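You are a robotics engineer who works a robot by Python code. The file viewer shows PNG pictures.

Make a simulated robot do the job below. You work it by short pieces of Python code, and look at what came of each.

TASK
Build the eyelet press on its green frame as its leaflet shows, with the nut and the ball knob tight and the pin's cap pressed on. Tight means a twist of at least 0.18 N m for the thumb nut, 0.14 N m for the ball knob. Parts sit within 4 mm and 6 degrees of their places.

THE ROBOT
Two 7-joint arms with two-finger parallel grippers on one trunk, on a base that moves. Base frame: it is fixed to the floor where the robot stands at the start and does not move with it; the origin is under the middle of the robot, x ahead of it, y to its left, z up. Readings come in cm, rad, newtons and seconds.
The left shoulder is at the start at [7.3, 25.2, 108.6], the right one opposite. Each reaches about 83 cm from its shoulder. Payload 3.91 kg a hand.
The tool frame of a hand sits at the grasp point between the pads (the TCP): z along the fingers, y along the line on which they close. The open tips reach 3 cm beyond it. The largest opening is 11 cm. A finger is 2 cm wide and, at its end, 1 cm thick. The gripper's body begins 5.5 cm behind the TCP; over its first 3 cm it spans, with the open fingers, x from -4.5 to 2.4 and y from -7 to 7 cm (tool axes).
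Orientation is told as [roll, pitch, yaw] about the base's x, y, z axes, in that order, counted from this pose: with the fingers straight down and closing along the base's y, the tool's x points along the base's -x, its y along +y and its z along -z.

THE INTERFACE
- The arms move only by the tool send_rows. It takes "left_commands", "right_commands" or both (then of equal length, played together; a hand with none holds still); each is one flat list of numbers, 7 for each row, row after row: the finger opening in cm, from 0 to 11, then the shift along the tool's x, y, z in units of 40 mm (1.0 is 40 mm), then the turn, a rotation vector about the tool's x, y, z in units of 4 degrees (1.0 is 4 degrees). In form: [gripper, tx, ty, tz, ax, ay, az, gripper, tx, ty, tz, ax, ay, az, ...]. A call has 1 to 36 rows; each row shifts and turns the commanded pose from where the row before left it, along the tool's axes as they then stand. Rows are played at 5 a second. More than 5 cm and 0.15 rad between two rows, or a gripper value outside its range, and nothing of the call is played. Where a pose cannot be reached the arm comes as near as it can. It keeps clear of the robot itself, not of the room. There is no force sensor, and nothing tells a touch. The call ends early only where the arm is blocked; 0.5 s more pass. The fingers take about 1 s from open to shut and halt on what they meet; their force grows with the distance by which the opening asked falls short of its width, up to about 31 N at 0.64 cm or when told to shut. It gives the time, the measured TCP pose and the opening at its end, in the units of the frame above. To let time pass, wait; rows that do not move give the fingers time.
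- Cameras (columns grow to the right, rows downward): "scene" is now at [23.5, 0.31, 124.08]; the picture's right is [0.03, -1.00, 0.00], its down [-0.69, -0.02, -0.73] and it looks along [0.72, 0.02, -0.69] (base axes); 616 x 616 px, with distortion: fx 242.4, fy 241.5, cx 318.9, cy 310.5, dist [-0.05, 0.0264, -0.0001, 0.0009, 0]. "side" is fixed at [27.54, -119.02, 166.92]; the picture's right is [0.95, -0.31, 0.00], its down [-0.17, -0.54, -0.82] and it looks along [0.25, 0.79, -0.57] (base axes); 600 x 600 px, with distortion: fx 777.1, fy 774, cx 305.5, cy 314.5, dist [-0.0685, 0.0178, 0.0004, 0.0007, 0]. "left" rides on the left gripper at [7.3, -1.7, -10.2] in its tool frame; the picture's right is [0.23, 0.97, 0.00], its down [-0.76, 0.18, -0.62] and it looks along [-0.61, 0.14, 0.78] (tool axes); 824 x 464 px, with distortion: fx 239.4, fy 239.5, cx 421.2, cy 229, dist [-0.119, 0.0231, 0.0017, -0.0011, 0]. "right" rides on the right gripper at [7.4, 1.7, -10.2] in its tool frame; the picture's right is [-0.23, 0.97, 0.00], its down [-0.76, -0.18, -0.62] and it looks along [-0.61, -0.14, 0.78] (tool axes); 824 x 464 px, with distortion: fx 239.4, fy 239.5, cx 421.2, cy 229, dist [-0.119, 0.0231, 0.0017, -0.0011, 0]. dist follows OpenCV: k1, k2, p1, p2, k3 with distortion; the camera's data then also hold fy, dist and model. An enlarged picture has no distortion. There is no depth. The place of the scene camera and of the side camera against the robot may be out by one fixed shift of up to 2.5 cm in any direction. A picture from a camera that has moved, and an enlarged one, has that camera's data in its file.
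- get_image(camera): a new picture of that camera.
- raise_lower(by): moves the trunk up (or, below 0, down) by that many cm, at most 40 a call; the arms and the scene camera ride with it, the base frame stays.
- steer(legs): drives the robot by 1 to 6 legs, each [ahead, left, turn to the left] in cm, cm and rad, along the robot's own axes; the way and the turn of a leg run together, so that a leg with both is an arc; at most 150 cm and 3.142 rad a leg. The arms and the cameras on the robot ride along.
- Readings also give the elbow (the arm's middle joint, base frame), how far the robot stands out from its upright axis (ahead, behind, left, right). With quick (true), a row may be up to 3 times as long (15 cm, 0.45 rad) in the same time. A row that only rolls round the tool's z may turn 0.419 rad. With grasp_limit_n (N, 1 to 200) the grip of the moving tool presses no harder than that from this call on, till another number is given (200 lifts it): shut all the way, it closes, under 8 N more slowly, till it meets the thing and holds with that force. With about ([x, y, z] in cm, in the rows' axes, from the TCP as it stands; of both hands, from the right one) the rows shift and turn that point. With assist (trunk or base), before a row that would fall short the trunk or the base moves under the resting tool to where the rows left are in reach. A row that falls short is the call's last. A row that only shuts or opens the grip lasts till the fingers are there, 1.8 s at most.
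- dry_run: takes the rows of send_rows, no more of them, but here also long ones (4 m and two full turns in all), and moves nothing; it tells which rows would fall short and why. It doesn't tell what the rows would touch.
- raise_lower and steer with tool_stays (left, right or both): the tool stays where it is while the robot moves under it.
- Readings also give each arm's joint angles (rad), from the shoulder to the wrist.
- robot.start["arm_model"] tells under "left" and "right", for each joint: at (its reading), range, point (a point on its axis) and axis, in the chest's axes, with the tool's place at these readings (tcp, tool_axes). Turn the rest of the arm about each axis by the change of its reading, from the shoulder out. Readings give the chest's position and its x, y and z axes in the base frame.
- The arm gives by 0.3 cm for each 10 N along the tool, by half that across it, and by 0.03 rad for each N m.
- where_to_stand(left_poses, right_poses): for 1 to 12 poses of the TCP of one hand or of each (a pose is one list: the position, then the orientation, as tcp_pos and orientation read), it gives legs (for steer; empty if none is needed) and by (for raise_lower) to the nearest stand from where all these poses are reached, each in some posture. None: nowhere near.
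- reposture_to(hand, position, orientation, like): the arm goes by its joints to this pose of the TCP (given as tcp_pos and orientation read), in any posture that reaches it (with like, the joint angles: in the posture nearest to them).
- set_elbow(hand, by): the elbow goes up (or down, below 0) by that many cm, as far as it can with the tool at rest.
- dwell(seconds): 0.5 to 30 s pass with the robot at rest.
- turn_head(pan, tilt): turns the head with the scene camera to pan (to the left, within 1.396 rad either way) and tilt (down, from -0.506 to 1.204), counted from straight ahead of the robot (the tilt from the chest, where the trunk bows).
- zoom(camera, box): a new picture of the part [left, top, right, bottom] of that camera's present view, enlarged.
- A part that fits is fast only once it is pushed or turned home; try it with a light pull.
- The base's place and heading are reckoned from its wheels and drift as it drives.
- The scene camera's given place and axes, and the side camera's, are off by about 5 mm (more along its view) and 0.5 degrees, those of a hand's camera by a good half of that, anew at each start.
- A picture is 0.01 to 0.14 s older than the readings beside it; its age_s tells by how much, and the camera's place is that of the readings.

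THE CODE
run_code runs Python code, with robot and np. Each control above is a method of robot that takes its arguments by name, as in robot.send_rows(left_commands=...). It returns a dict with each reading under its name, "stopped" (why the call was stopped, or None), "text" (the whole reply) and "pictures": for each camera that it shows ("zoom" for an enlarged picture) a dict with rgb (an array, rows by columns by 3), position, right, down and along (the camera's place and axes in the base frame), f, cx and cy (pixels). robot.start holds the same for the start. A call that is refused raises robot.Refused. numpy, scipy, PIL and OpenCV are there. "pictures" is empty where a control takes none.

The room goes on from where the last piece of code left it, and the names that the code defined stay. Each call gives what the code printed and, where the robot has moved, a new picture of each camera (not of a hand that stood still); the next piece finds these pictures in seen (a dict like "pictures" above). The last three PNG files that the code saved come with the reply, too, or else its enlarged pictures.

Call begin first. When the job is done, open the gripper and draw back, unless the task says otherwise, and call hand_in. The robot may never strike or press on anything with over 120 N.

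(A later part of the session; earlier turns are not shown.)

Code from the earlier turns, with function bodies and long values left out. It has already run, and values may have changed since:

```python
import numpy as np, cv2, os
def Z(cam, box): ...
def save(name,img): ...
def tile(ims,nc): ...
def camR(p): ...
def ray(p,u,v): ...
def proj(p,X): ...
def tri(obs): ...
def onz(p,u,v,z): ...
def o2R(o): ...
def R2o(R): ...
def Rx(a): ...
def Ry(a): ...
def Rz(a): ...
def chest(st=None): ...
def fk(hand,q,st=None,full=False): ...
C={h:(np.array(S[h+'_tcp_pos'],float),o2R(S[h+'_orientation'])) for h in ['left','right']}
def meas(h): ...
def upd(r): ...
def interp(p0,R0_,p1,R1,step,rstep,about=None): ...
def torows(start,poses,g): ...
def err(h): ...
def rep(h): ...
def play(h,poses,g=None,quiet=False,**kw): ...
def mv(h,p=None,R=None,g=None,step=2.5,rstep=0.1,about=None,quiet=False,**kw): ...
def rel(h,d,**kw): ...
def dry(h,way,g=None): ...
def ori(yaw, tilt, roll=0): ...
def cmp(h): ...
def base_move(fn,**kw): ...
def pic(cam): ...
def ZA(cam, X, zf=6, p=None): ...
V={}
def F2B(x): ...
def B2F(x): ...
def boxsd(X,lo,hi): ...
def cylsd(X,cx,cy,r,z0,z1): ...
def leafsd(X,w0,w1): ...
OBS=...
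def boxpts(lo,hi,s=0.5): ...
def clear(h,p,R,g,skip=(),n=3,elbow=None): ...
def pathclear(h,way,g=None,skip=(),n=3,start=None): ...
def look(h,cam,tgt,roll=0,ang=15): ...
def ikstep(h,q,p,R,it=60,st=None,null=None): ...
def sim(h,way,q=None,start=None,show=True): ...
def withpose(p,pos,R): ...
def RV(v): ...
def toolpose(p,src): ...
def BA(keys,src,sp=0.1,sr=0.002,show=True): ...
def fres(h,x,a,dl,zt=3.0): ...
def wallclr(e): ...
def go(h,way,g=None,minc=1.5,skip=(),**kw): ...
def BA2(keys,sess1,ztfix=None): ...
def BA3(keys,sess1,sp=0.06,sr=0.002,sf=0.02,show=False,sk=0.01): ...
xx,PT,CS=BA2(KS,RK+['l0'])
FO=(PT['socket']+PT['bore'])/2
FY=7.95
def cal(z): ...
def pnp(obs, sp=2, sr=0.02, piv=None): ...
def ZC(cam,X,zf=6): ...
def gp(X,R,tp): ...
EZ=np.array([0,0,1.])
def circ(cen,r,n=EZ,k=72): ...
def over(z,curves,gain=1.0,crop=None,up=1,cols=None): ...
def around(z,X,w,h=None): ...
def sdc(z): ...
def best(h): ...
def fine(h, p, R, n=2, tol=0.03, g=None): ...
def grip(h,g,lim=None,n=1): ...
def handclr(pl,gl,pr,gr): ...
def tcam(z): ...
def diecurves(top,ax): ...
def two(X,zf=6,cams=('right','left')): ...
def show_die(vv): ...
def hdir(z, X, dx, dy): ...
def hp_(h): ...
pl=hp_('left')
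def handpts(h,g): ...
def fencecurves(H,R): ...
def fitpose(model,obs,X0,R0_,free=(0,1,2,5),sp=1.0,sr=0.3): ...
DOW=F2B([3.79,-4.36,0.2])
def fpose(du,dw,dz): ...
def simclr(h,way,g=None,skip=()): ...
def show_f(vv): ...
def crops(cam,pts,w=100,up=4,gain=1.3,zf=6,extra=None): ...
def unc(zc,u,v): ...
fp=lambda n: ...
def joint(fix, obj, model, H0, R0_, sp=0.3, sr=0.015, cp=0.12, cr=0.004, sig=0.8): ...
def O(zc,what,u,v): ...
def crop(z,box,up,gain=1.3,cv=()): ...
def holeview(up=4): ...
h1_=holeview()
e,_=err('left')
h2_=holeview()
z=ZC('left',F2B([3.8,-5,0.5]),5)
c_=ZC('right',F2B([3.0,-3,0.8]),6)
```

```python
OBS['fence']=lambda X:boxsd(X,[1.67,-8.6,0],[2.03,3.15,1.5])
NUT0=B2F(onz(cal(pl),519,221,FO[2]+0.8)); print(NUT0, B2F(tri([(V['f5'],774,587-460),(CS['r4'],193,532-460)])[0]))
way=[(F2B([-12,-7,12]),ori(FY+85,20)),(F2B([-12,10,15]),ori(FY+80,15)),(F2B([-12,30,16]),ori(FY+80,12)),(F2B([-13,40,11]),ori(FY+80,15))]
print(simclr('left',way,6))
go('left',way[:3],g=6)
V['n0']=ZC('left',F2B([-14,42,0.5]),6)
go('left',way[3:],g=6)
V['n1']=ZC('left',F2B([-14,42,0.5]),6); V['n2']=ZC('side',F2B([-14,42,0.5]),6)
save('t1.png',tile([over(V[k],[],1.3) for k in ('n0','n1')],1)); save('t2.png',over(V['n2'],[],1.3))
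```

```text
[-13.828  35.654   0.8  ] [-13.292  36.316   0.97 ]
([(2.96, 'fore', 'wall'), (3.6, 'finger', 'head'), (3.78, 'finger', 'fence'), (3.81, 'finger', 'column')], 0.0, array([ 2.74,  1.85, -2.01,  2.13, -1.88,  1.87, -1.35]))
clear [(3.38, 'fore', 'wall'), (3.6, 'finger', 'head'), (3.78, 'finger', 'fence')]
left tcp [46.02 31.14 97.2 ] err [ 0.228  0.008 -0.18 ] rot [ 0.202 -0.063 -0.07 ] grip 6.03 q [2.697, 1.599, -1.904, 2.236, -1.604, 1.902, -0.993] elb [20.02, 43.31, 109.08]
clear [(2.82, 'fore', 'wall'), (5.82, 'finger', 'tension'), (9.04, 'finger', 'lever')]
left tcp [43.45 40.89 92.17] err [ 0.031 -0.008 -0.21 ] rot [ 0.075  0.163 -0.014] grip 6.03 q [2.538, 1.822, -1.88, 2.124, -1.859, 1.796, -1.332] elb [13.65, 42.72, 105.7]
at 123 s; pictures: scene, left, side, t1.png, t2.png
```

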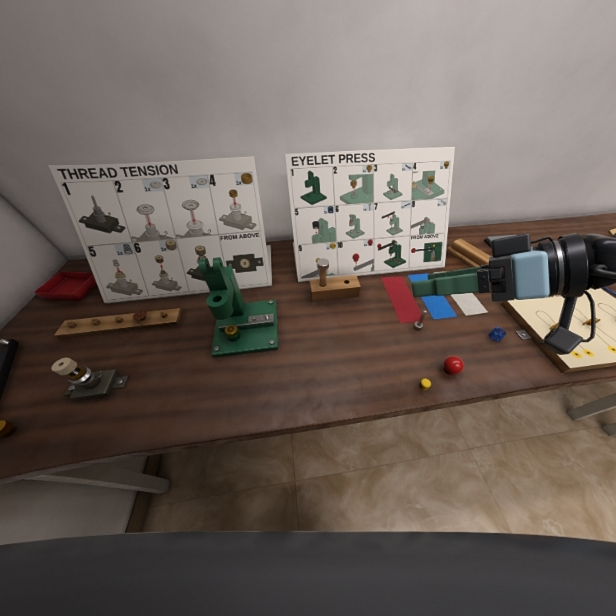

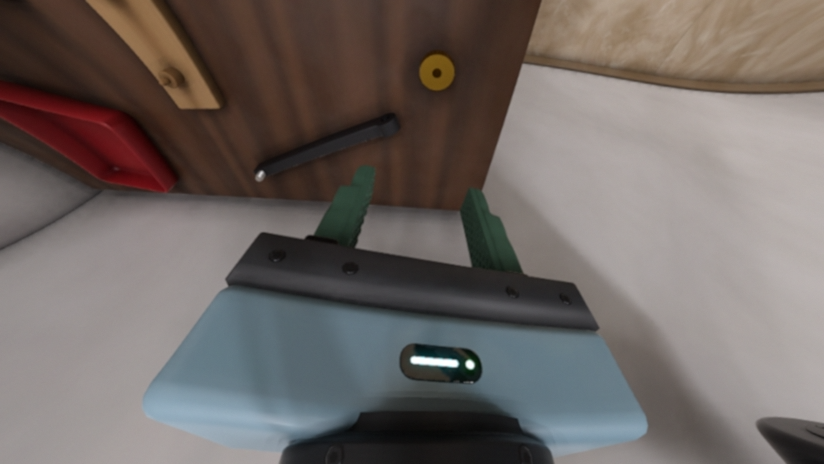

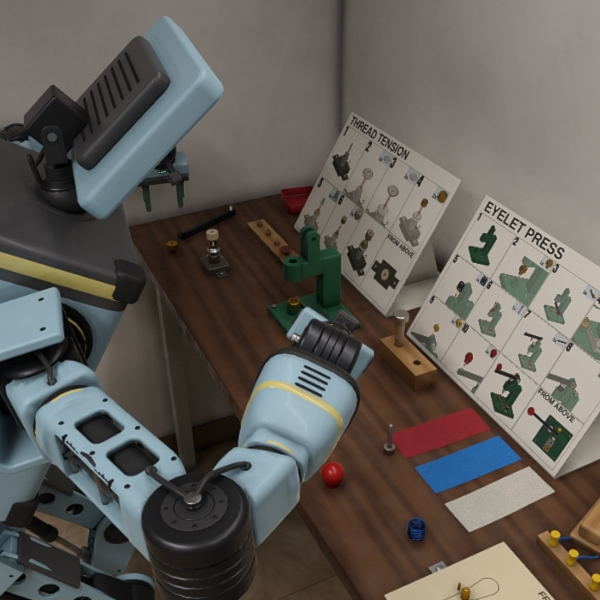

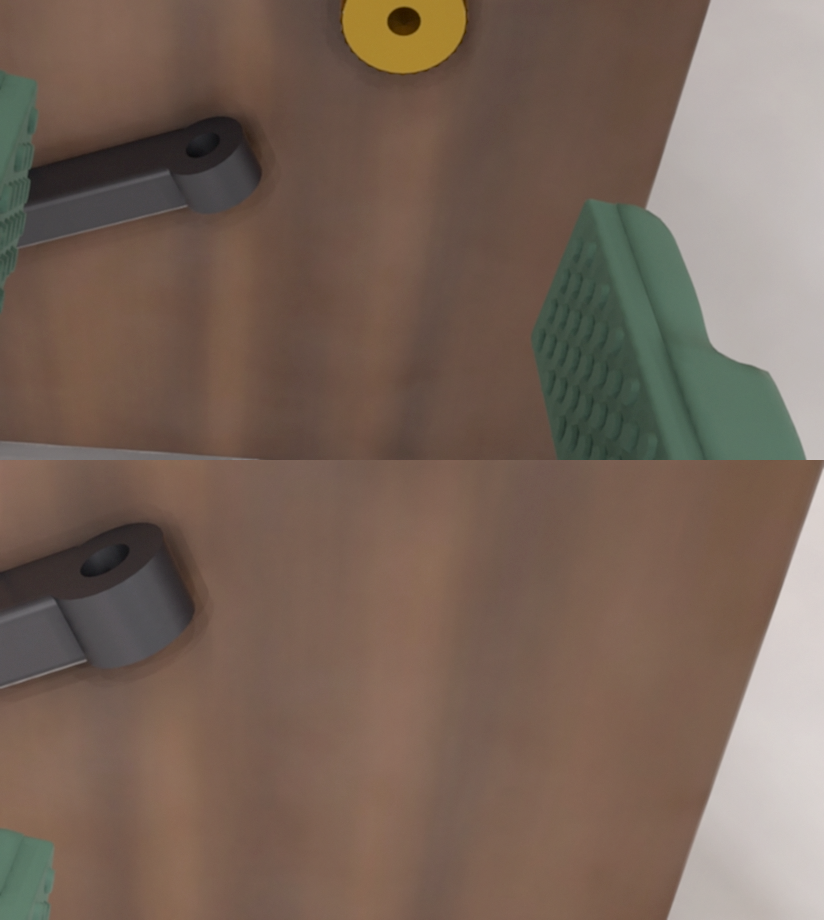

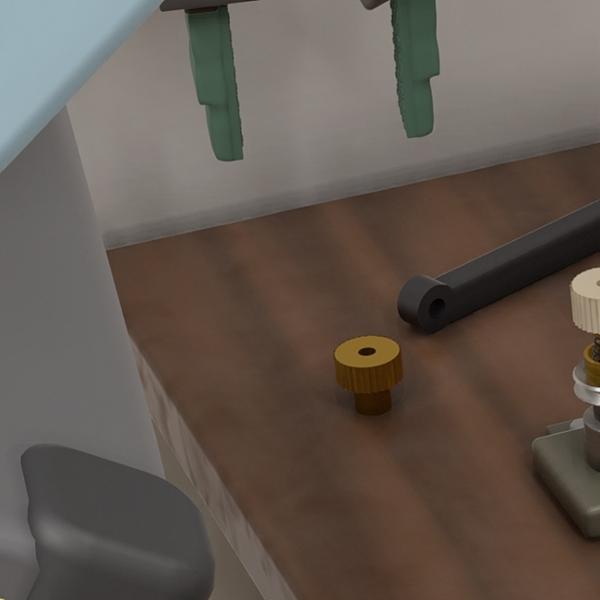

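```python
pl=cal(hp_('left'))
V['n1b']=ZC('left',F2B([-13.3,36.3,1]),6); V['lv1']=ZC('left',onz(pl,262,172,FO[2]),6); V['lv2']=ZC('left',onz(pl,330,147,FO[2]),4); V['lv3']=ZC('side',F2B([-2,45,0]),6)
NT,e=tri([(V['n0'],404,21),(V['n2'],367,351.5),(V['f5'],774,587-460),(CS['r4'],193,532-460)]); print(B2F(NT),e)
save('t1.png',tile([over(V['n1b'],[circ(NT,1.3),circ(NT,0.3)],1.3),over(V['lv1'],[],1.5),over(V['lv2'],[],1.5)],1))
save('t2.png',tile([over(V['n2'],[circ(NT,1.3),circ(NT-[0,0,1.1],1.3),circ(NT-[0,0,2.2],0.7)],1.3,[300,300,450,450],4),over(V['lv3'],[],1.5)],2))
```

```text
[-13.271  35.867   1.144] [0.065 0.063 0.048 0.091]
at 123 s; pictures: t1.png, t2.png
```

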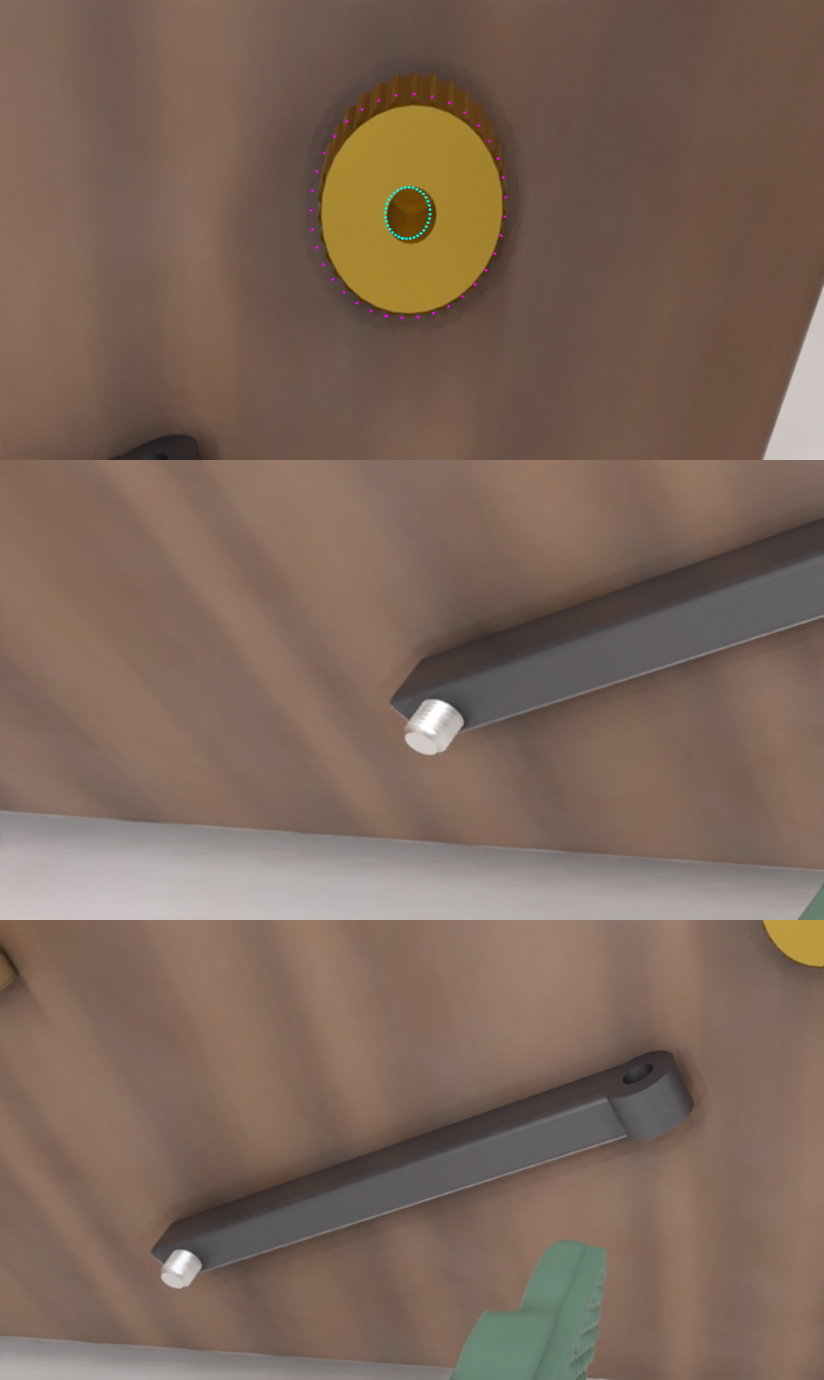

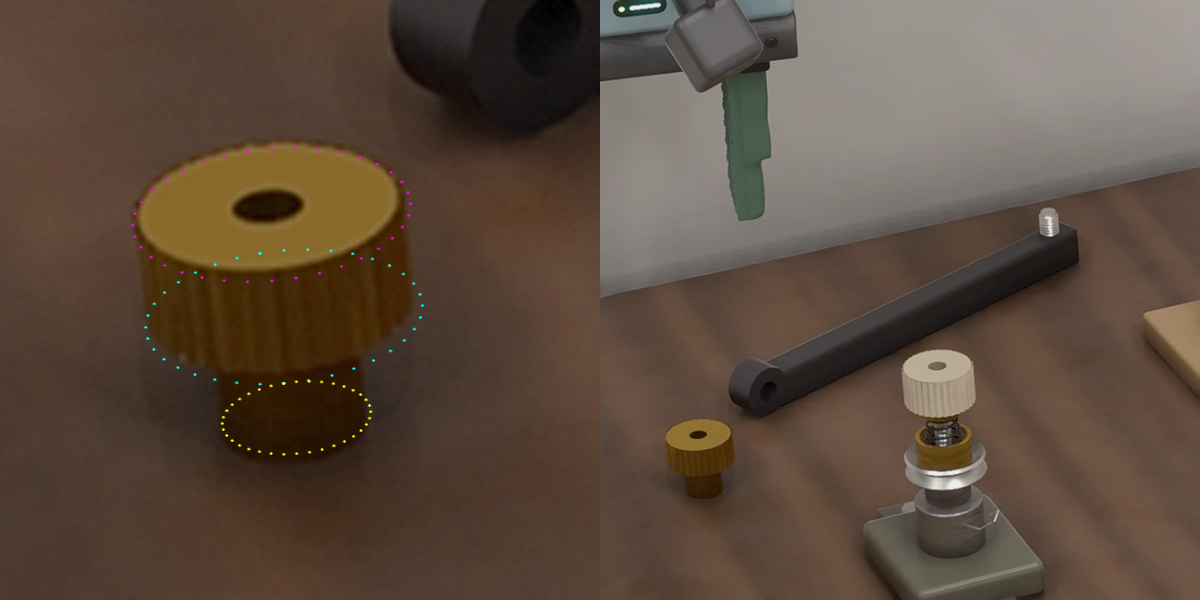

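```python
NT=onz(V['n1b'],411,214,NT[2]); print(B2F(NT))
OBS['lever']=lambda X:boxsd((X-[-9.3,41.3,0])@Rz(24),[-1.2,-0.8,-1.2],[17.5,0.8,1.0])
TN=15
Rn=ori(FY+85,TN); wn=gp(NT-[0,0,0.8],Rn,[0,0,2.95])
go('left',[(wn[0]+[0,0,2.5],Rn)],g=4.0,step=1.5)
z=ZC('left',NT,6); save('t1.png',over(z,[circ(NT,1.25),circ(NT,0.33)],1.3))
```

```text
[-13.323  35.876   1.144]
clear [(2.7, 'fore', 'wall'), (3.74, 'finger', 'table'), (4.04, 'finger', 'lever')]
left tcp [43.58 35.93 86.98] err [-0.129 -0.076 -0.093] rot [ 0.589 -0.082 -0.333] grip 4.03 q [2.433, 1.749, -1.991, 2.234, -1.906, 1.672, -1.026] elb [15.75, 43.2, 106.69]
at 124 s; pictures: scene, left, side, t1.png
```

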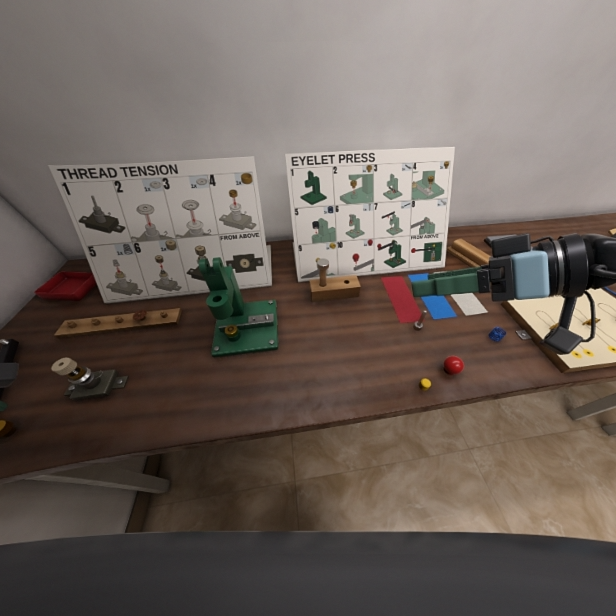

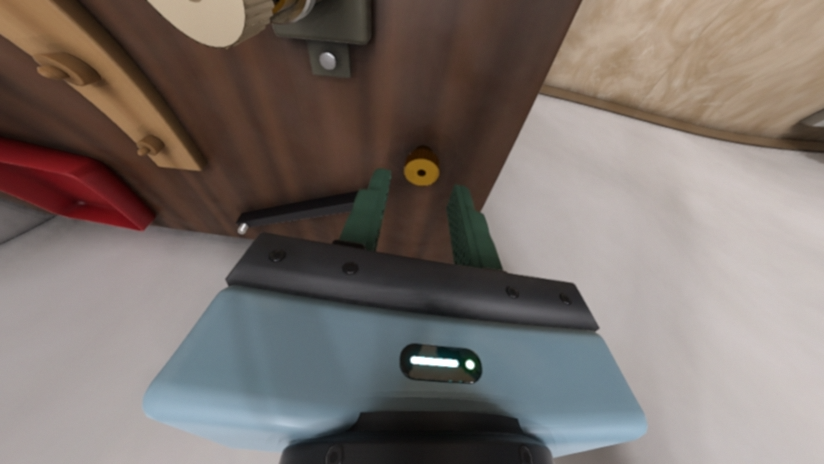

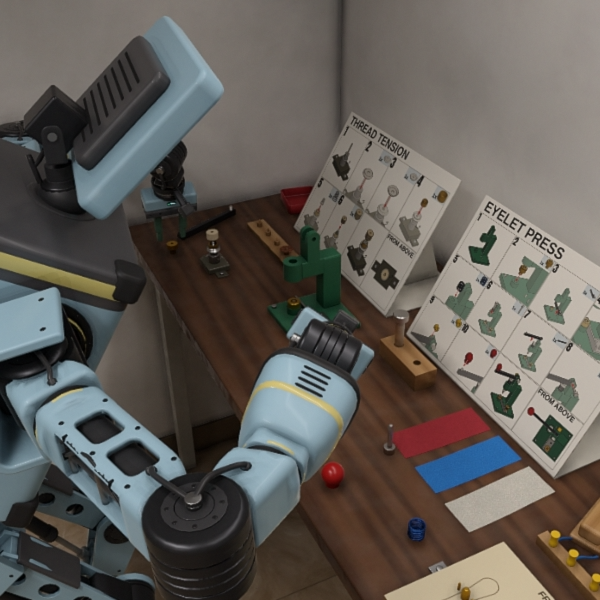

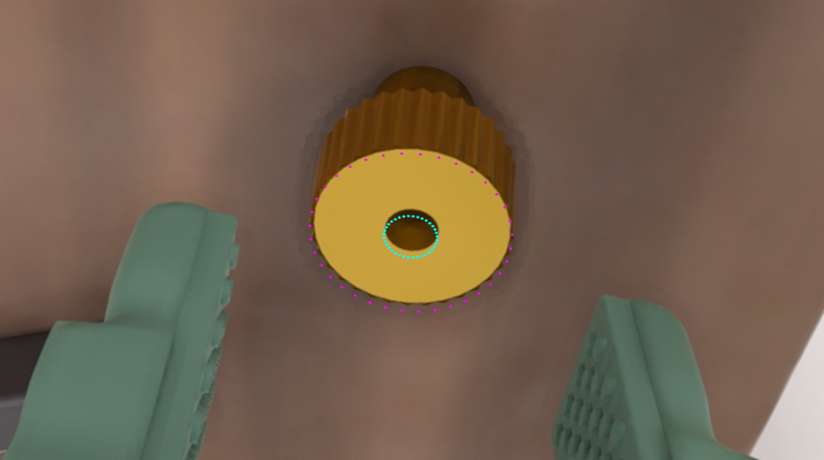

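```python
mv('left',wn[0]+[0.05,0,0.03],Rn,step=0.6)
grip('left',0,20)
za=ZC('left',NT,6); pa=best('left')
rel('left',[0,0,3],step=0.8)
zb=ZC('left',NT+[0,0,3],6)
NTt=pa[1].T@(NT-pa[0]); NAt=pa[1].T@EZ; print(NTt,NAt)
def nutcurves(top,ax): return [circ(top,1.22,ax),circ(top,0.33,ax),circ(top-1.1*ax,1.28,ax),circ(top-2.35*ax,0.7,ax)]
save('t1.png',tile([over(tcam(za),nutcurves(NTt,NAt),1.3,[230,0,630,400],2),over(tcam(zb),nutcurves(NTt,NAt),1.3,[230,0,630,400],2)],2))
```

```text
left tcp [43.89 36.02 84.55] err [ 0.131  0.014 -0.053] rot [ 0.475 -0.087 -0.333] grip 4.03 q [2.382, 1.73, -2.032, 2.211, -1.946, 1.592, -1.005] elb [16.17, 43.13, 107.07]
grip left 2.4 err [ 0.191 -0.136 -0.003] [ 0.418 -0.089  0.068]
left tcp [43.81 35.92 87.61] err [ 0.051 -0.086  0.007] rot [ 0.418 -0.089  0.068] grip 2.41 q [2.428, 1.747, -1.953, 2.232, -1.885, 1.693, -1.025] elb [15.72, 43.3, 106.84]
[-0.203  0.26   2.211] [-0.266 -0.003 -0.964]
at 128 s; pictures: scene, left, side, t1.png
```

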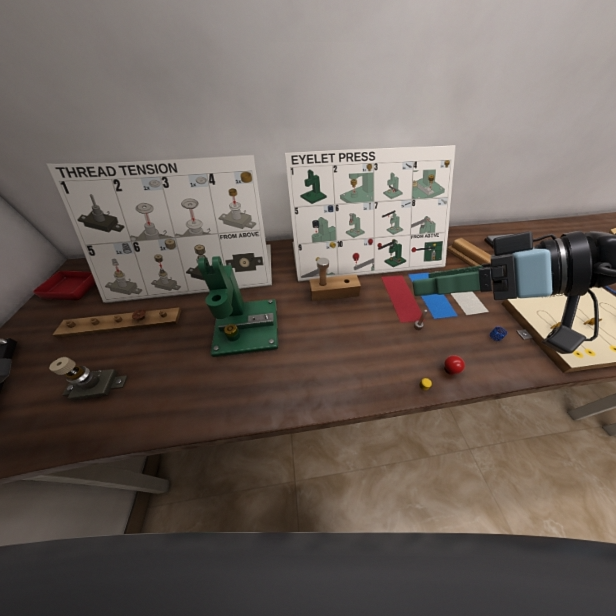

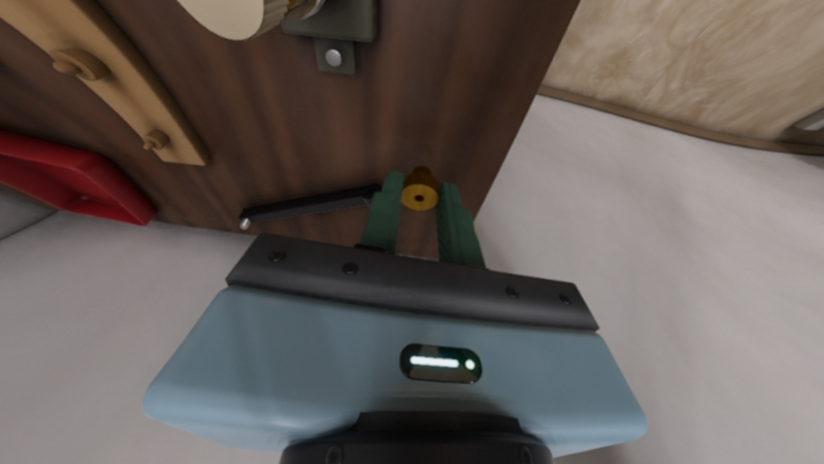

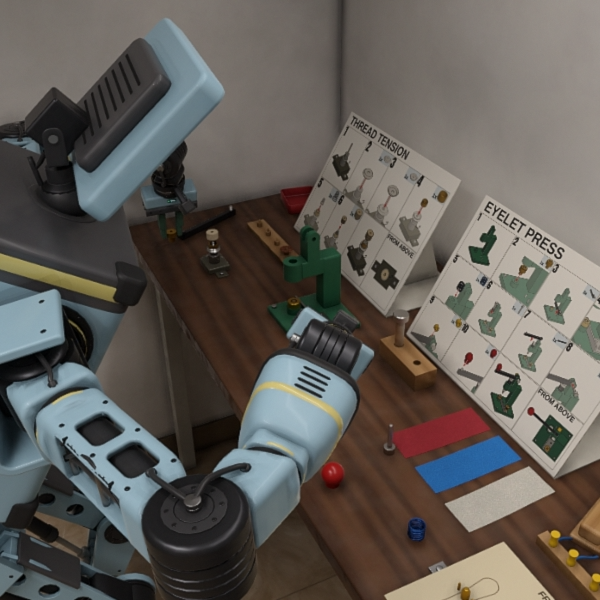

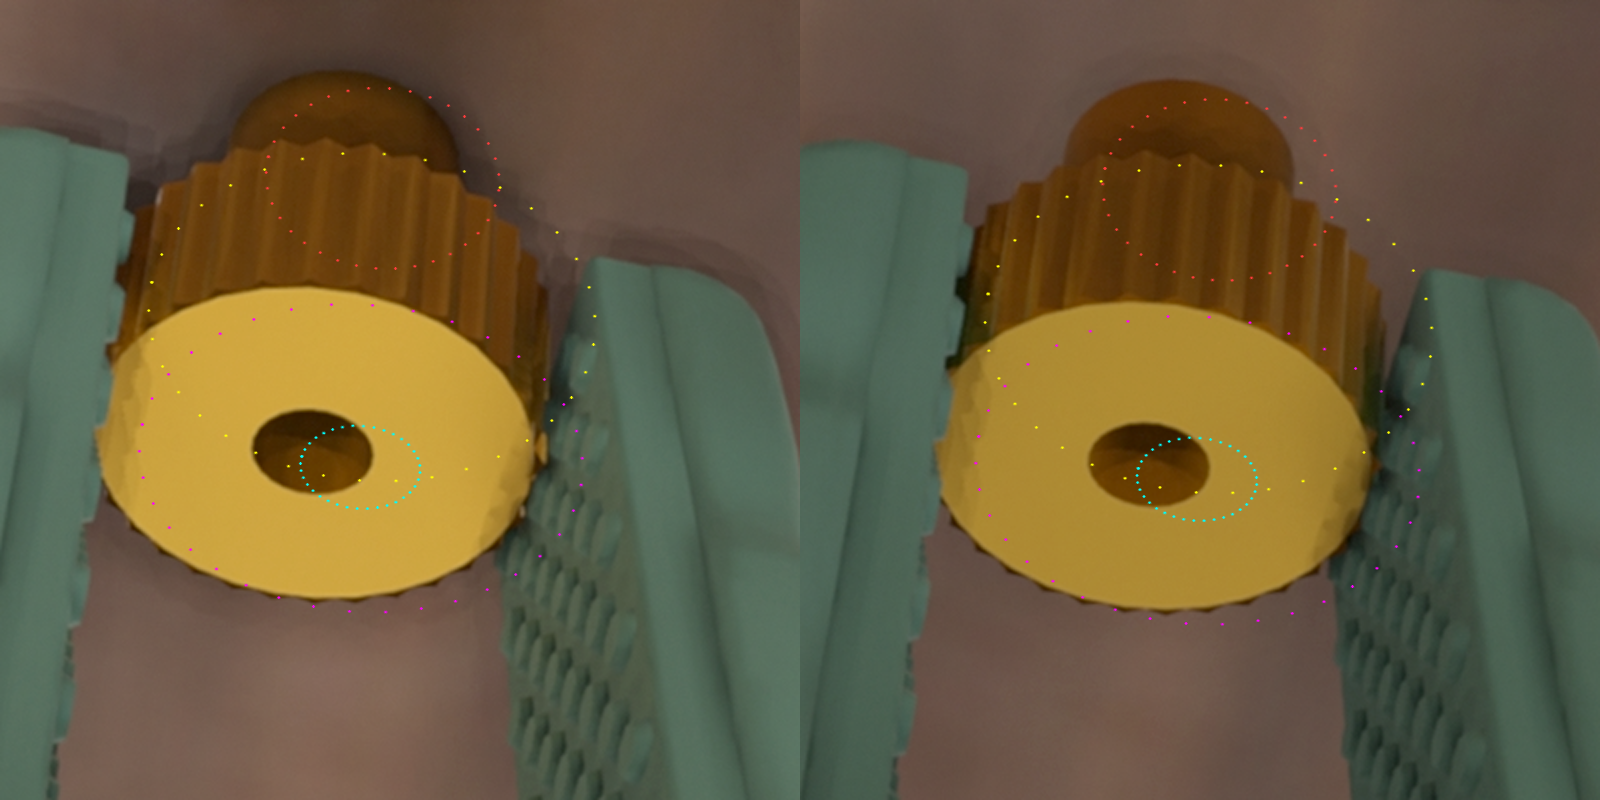

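```python
o,dd=ray(tcam(zb),404.3,231.8); NTt=o+dd*((NTt-o)@NAt)/(dd@NAt); print(NTt)
def align(a,b):
    ax=np.cross(a,b); s_=np.linalg.norm(ax)
    return np.eye(3) if s_<1e-9 else RV(ax/s_*np.arctan2(s_,a@b))
STU=F2B([3.82,-7.15,0.5])
def npose(yaw,ztop,off=(0,0)):
    R=ori(FY+yaw,TN); R=align(R@NAt,EZ)@R
    return gp(np.r_[STU[:2]+np.array(off),FO[2]+ztop],R,NTt)
for y_ in [150,140,130,90,50,40,30]: print(y_,clear('left',*npose(y_,2.85),2.4,n=4),clear('left',*npose(y_,2.85),3.4,n=1))
way=[(C['left'][0]+[0,0,8],C['left'][1]),(F2B([-13,12,15]),ori(FY+85,15)),(F2B([-11,-9,12]),ori(FY+90,15)),npose(90,9,(0,-2)),npose(135,7),npose(135,4.5)]
print(simclr('left',way)); sim('left',way+[npose(90,3),npose(45,3)])
```

```text
[-0.159 -0.016  2.199]
150 [(0.48, 'body', 'column'), (0.73, 'finger', 'fence'), (0.85, 'body', 'arm'), (1.56, 'finger', 'plate')] [(0.48, 'body', 'column')]
140 [(0.62, 'finger', 'fence'), (1.02, 'body', 'column'), (1.56, 'finger', 'plate'), (1.79, 'body', 'arm')] [(0.62, 'finger', 'fence')]
130 [(0.51, 'finger', 'fence'), (1.56, 'finger', 'plate'), (1.69, 'body', 'column'), (2.22, 'back', 'clevis')] [(0.51, 'finger', 'fence')]
90 [(0.26, 'finger', 'fence'), (1.56, 'finger', 'plate'), (2.96, 'finger', 'table'), (3.51, 'back', 'head')] [(0.26, 'finger', 'fence')]
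50 [(0.26, 'finger', 'fence'), (1.56, 'finger', 'plate'), (1.57, 'body', 'head'), (1.89, 'body', 'arm')] [(0.26, 'finger', 'fence')]
40 [(0.26, 'finger', 'fence'), (0.87, 'body', 'head'), (1.16, 'body', 'arm'), (1.56, 'finger', 'plate')] [(0.26, 'finger', 'fence')]
30 [(0.26, 'finger', 'fence'), (0.57, 'body', 'head'), (0.61, 'body', 'arm'), (1.54, 'body', 'clevis')] [(0.26, 'finger', 'fence')]
([(1.53, 'body', 'column'), (2.14, 'back', 'clevis'), (2.15, 'finger', 'fence'), (2.42, 'body', 'arm')], 0.0, array([ 2.21,  0.27, -1.83,  1.22, -1.32,  1.65,  0.28]))
 q [ 2.54  1.73 -1.78  2.22 -1.72  1.92 -1.07] elb [ 16.  43. 107.] worst 0.0001
 q [ 2.5   1.04 -1.79  2.35 -1.4   1.78 -0.23] elb [ 36.  37. 116.] worst 0.0001
 q [ 2.37  0.34 -1.76  1.93 -1.34  1.65  0.12] elb [ 49.  18. 117.] worst 0.0001
 q [ 2.3   0.23 -1.81  1.35 -1.43  1.68 -0.34] elb [ 51.  14. 114.] worst 0.0001
 q [ 2.25  0.27 -1.82  1.22 -1.29  1.68  0.28] elb [ 51.  16. 113.] worst 0.0
 q [ 2.21  0.27 -1.83  1.22 -1.32  1.65  0.28] elb [ 51.  16. 111.] worst 0.0
 q [ 2.22  0.27 -1.87  1.39 -1.5   1.59 -0.34] elb [ 51.  16. 112.] worst 0.0
 q [ 2.25  0.36 -1.89  1.61 -1.67  1.45 -0.96] elb [ 50.  19. 113.] worst 0.0
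at 128 s; pictures: none, as the robot has not moved
```

```python
way=way[:4]+[npose(132,7),npose(132,4.5)]
go('left',way[:4],step=2.5)
go('left',way[4:],step=1.0,minc=1.3)
def show_nut(name='t1.png'):
    p,R=best('left'); top=p+R@NTt; ax=R@NAt; print('nut bottom',B2F(top-2.35*ax),'axis',ax)
    cv=nutcurves(top,ax)+[np.array([STU,STU+[0,0,0.95]]),circ(STU+[0,0,0.8],0.3)]
    X=STU+[0,0,1.3]; vv={k:ZC(k,X,6) for k in ('left','right','scene')}
    save(name,tile([over(vv[k],cv,1.3,around(vv[k],X,s),600/s) for k,s in [('left',400),('right',150),('scene',120)]],3)); return vv
vv=show_nut()
```

```text
clear [(2.72, 'fore', 'wall'), (4.81, 'finger', 'tension'), (5.29, 'finger', 'lever')]
left tcp [66.77 -6.31 92.3 ] err [ 0.091 -0.102 -0.157] rot [ 0.123 -0.316 -0.054] grip 2.41 q [2.293, 0.232, -1.796, 1.353, -1.45, 1.688, -0.339] elb [50.6, 14.45, 114.12]
clear [(1.71, 'body', 'column'), (2.12, 'finger', 'fence'), (2.18, 'back', 'clevis')]
left tcp [67.23 -4.05 87.76] err [ 0.08  -0.084 -0.197] rot [ 0.377 -0.064  0.116] grip 2.41 q [2.227, 0.264, -1.84, 1.232, -1.326, 1.651, 0.244] elb [50.98, 15.28, 111.11]
nut bottom [ 3.886 -7.065  1.958] axis [-0.001 -0.007  1.   ]
at 137 s; pictures: scene, left, side, t1.png
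```

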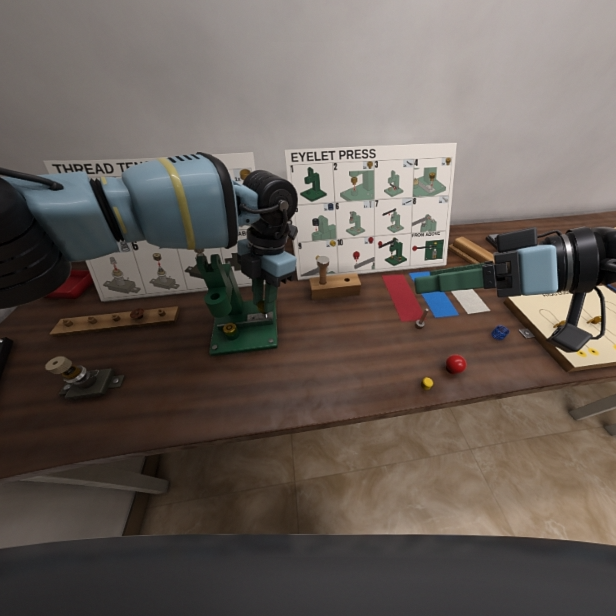

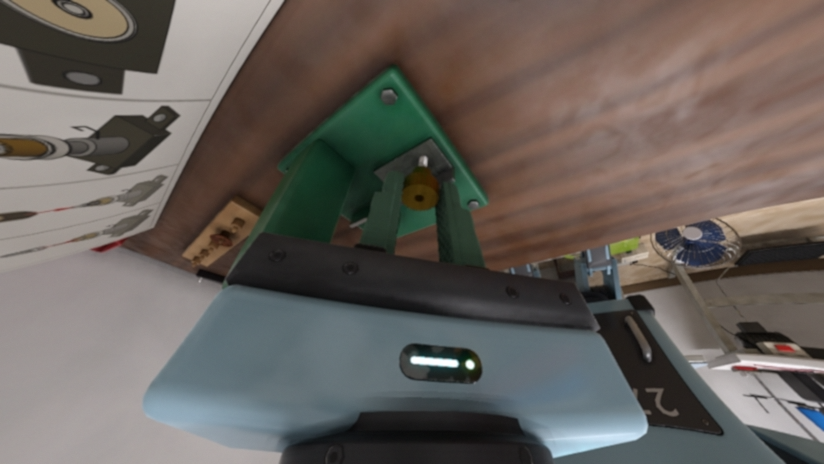

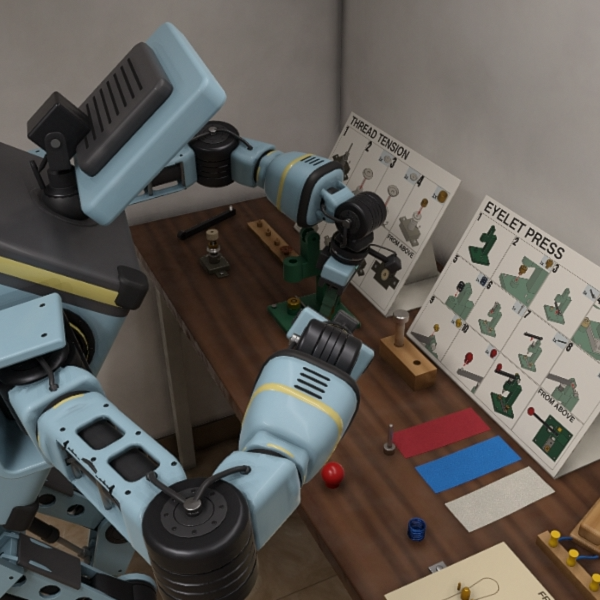

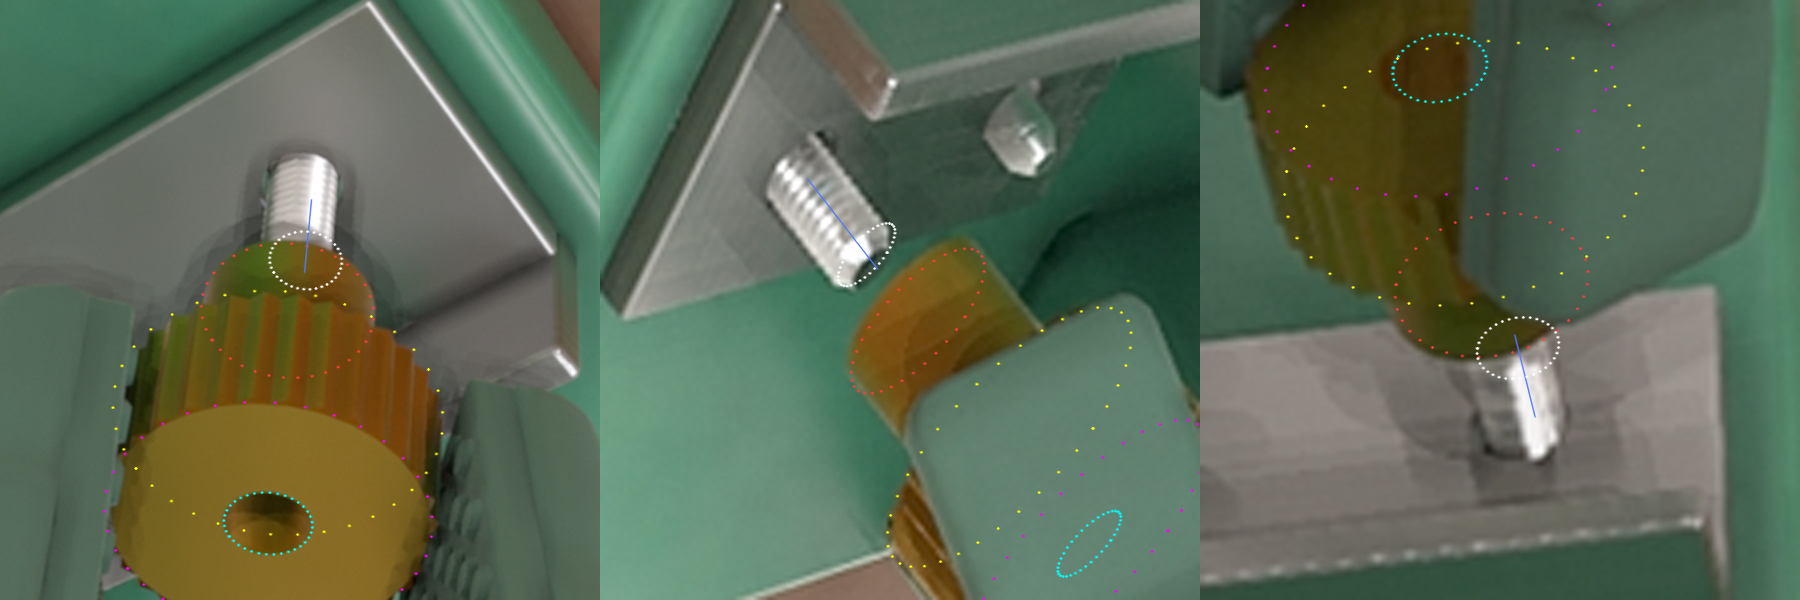

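```python
STU0=STU.copy(); STU=F2B([3.88,-7.15,0.5])
def nutz():
    p,R=best('left'); return B2F(p+R@NTt-2.35*(R@NAt))
for zt in [4.1,3.85,3.65,3.45]:
    mv('left',*npose(132,zt),step=0.1,quiet=True); b=nutz(); print(zt-2.35,b,err('left'))
    if b[2]-(zt-2.35)>0.08: break
vv=show_nut()
```

```text
1.7499999999999996 [ 3.949 -7.09   1.469] (array([ 0.23 , -0.043, -0.347]), array([ 0.377, -0.064,  0.116]))
1.5 [ 3.959 -7.12   1.365] (array([ 0.17 , -0.083, -0.177]), array([ 0.34 , -0.108,  0.116]))
1.2999999999999998 [ 3.903 -7.066  1.085] (array([ 0.05 ,  0.007, -0.207]), array([0.292, 0.007, 0.146]))
1.1 [ 3.903 -7.106  1.005] (array([ 0.04 , -0.083, -0.107]), array([ 0.377, -0.064,  0.116]))
nut bottom [ 3.903 -7.106  1.005] axis [-0.002 -0.008  1.   ]
at 140 s; pictures: scene, left, side, t1.png
```

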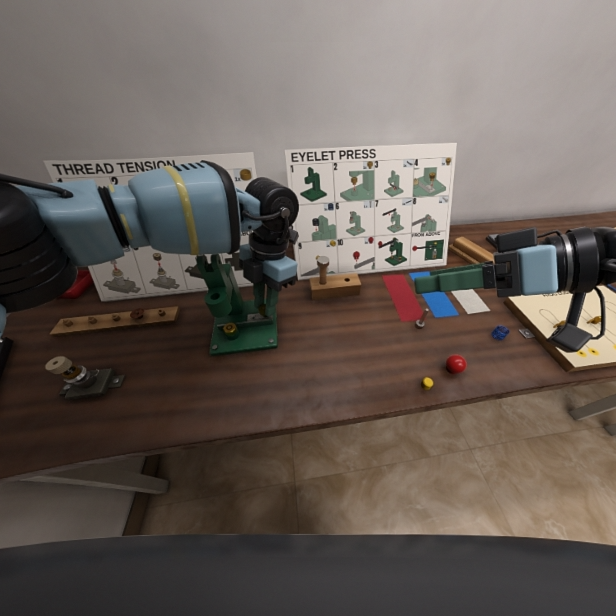

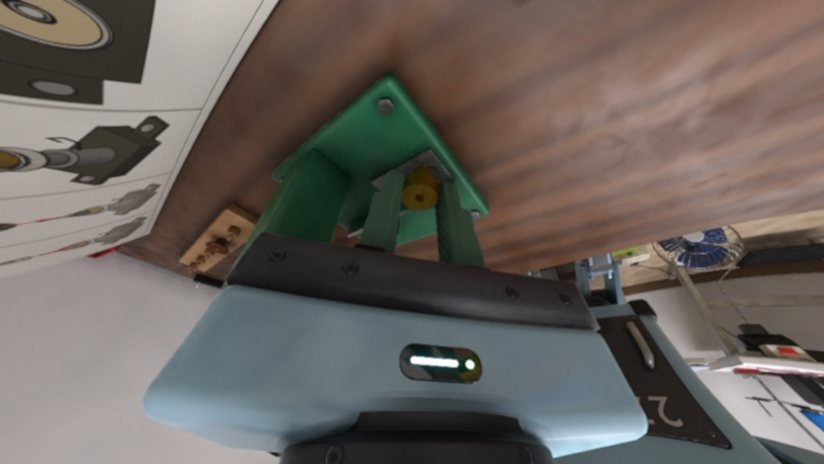

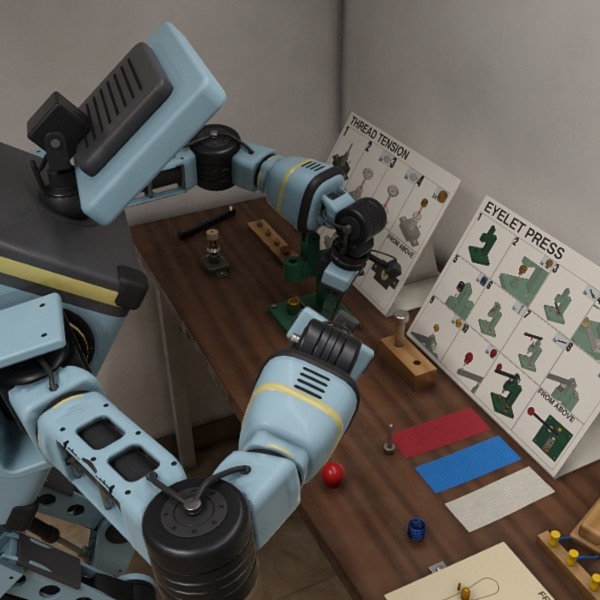

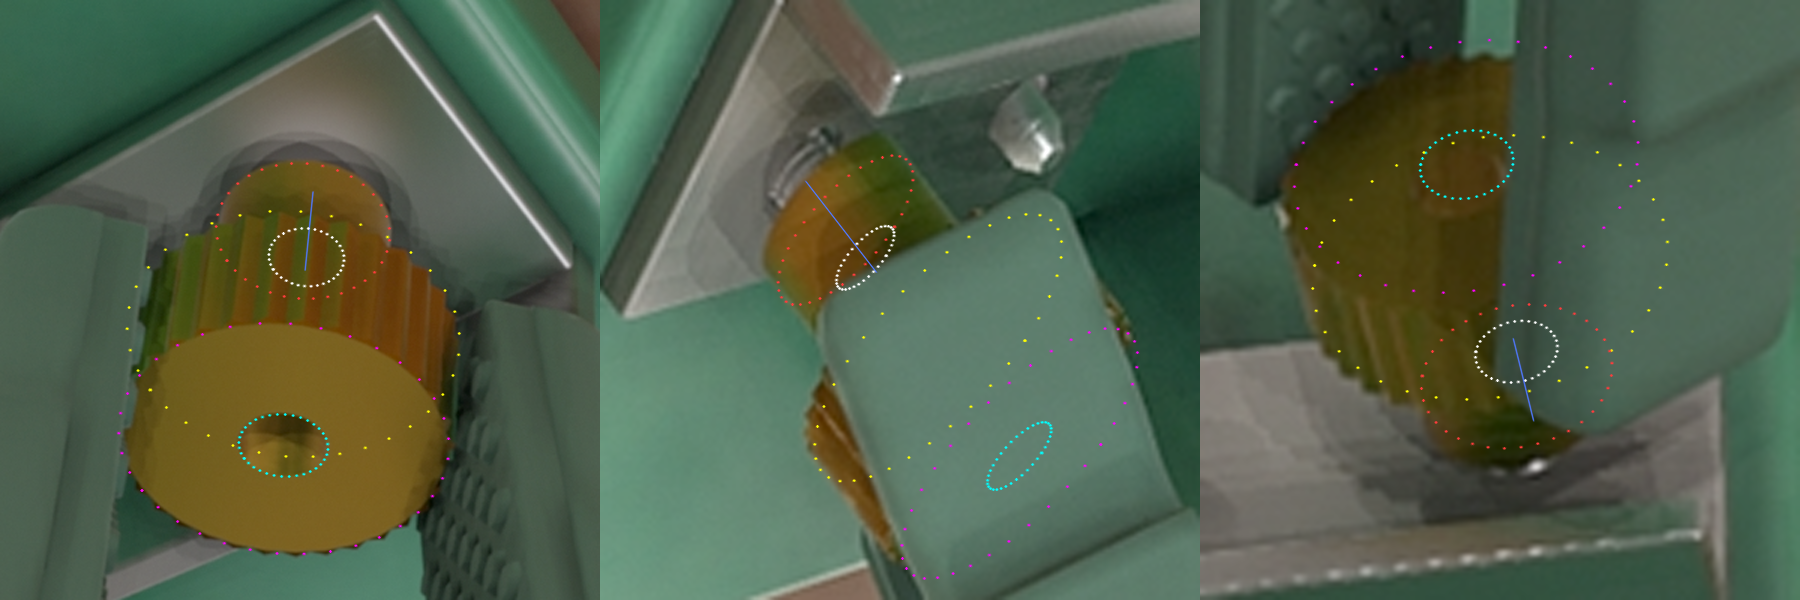

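```python
for zt in [3.3,3.15,3.0]:
    mv('left',*npose(132,zt),step=0.1,quiet=True); b=nutz(); print(zt-2.35,b,err('left'))
    if b[2]-(zt-2.35)>0.1: break
vv=show_nut()
```

```text
0.9499999999999997 [ 3.906 -7.13   1.008] (array([ 0.04 , -0.083,  0.043]), array([ 0.377, -0.064,  0.116]))
0.7999999999999998 [ 3.901 -7.109  1.017] (array([ 0.04 , -0.083,  0.193]), array([ 0.462, -0.135,  0.085]))
nut bottom [ 3.901 -7.109  1.017] axis [-0.003 -0.008  1.   ]
at 141 s; pictures: scene, side, t1.png
```

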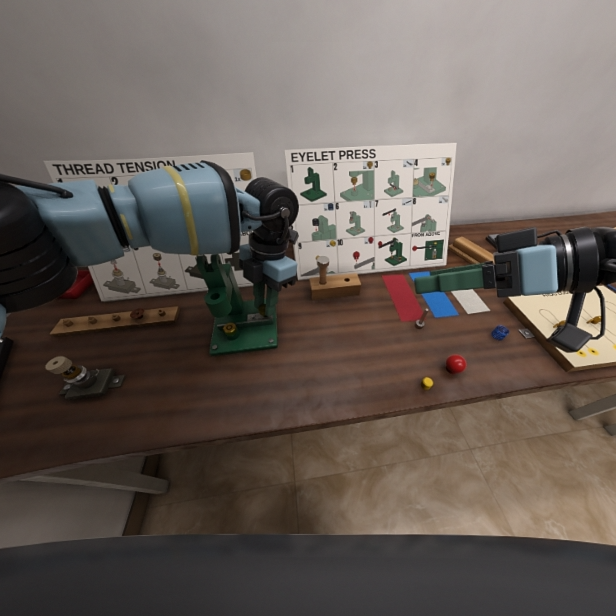

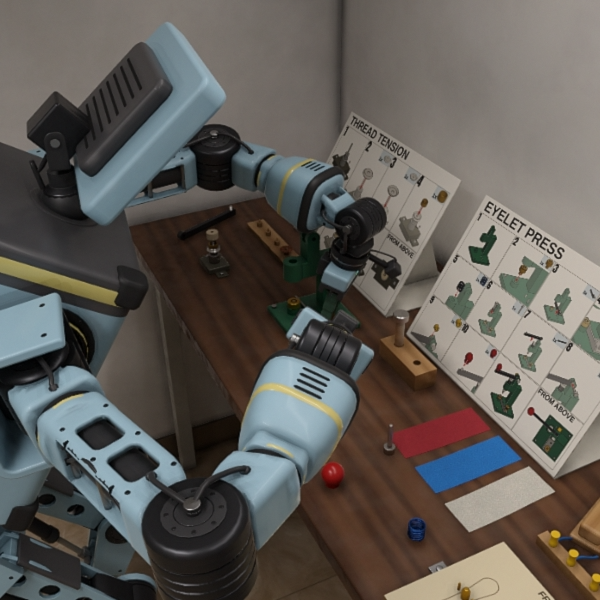

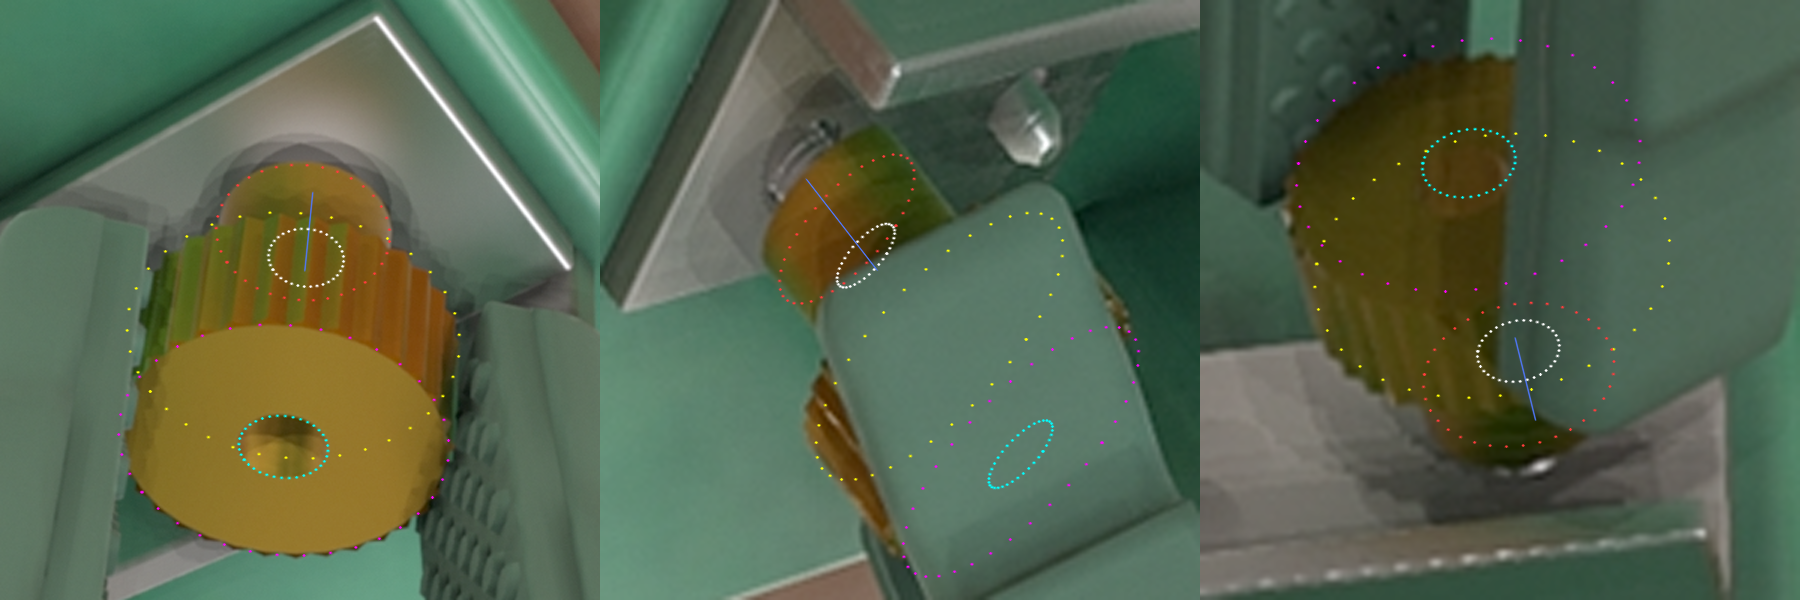

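```python
def arc(y0,y1,z0,z1,dy=6):
    n=int(np.ceil(abs(y1-y0)/dy)); return [npose(y0+(y1-y0)*i/n,z0+(z1-z0)*i/n) for i in range(1,n+1)]
mv('left',*npose(132,3.35),step=0.1,quiet=True)
print(simclr('left',arc(132,48,3.35,3.28,21)))
play('left',arc(132,90,3.35,3.32)); print(nutz())
play('left',arc(90,48,3.32,3.28)); print(nutz())
vv=show_nut()
```

```text
([(0.69, 'finger', 'fence'), (1.4, 'body', 'head'), (1.64, 'fore', 'clevis'), (1.71, 'body', 'arm')], 0.0, array([ 2.27,  0.36, -1.88,  1.6 , -1.65,  1.47, -0.92]))
left tcp [66.81 -4.36 86.72] err [ 0.072 -0.16  -0.057] rot [ 0.221 -0.191 -0.023] grip 2.41 q [2.234, 0.276, -1.855, 1.391, -1.504, 1.604, -0.335] elb [50.46, 15.77, 111.34]
[ 3.921 -7.154  0.953]
left tcp [66.23 -4.06 86.75] err [0.004 0.005 0.013] rot [-0.038 -0.505  0.089] grip 2.41 q [2.255, 0.36, -1.88, 1.606, -1.665, 1.47, -0.906] elb [50.19, 18.81, 112.3]
[ 3.988 -7.066  0.892]
nut bottom [ 3.988 -7.066  0.892] axis [-0.01  0.    1.  ]
at 145 s; pictures: scene, left, side, t1.png
```

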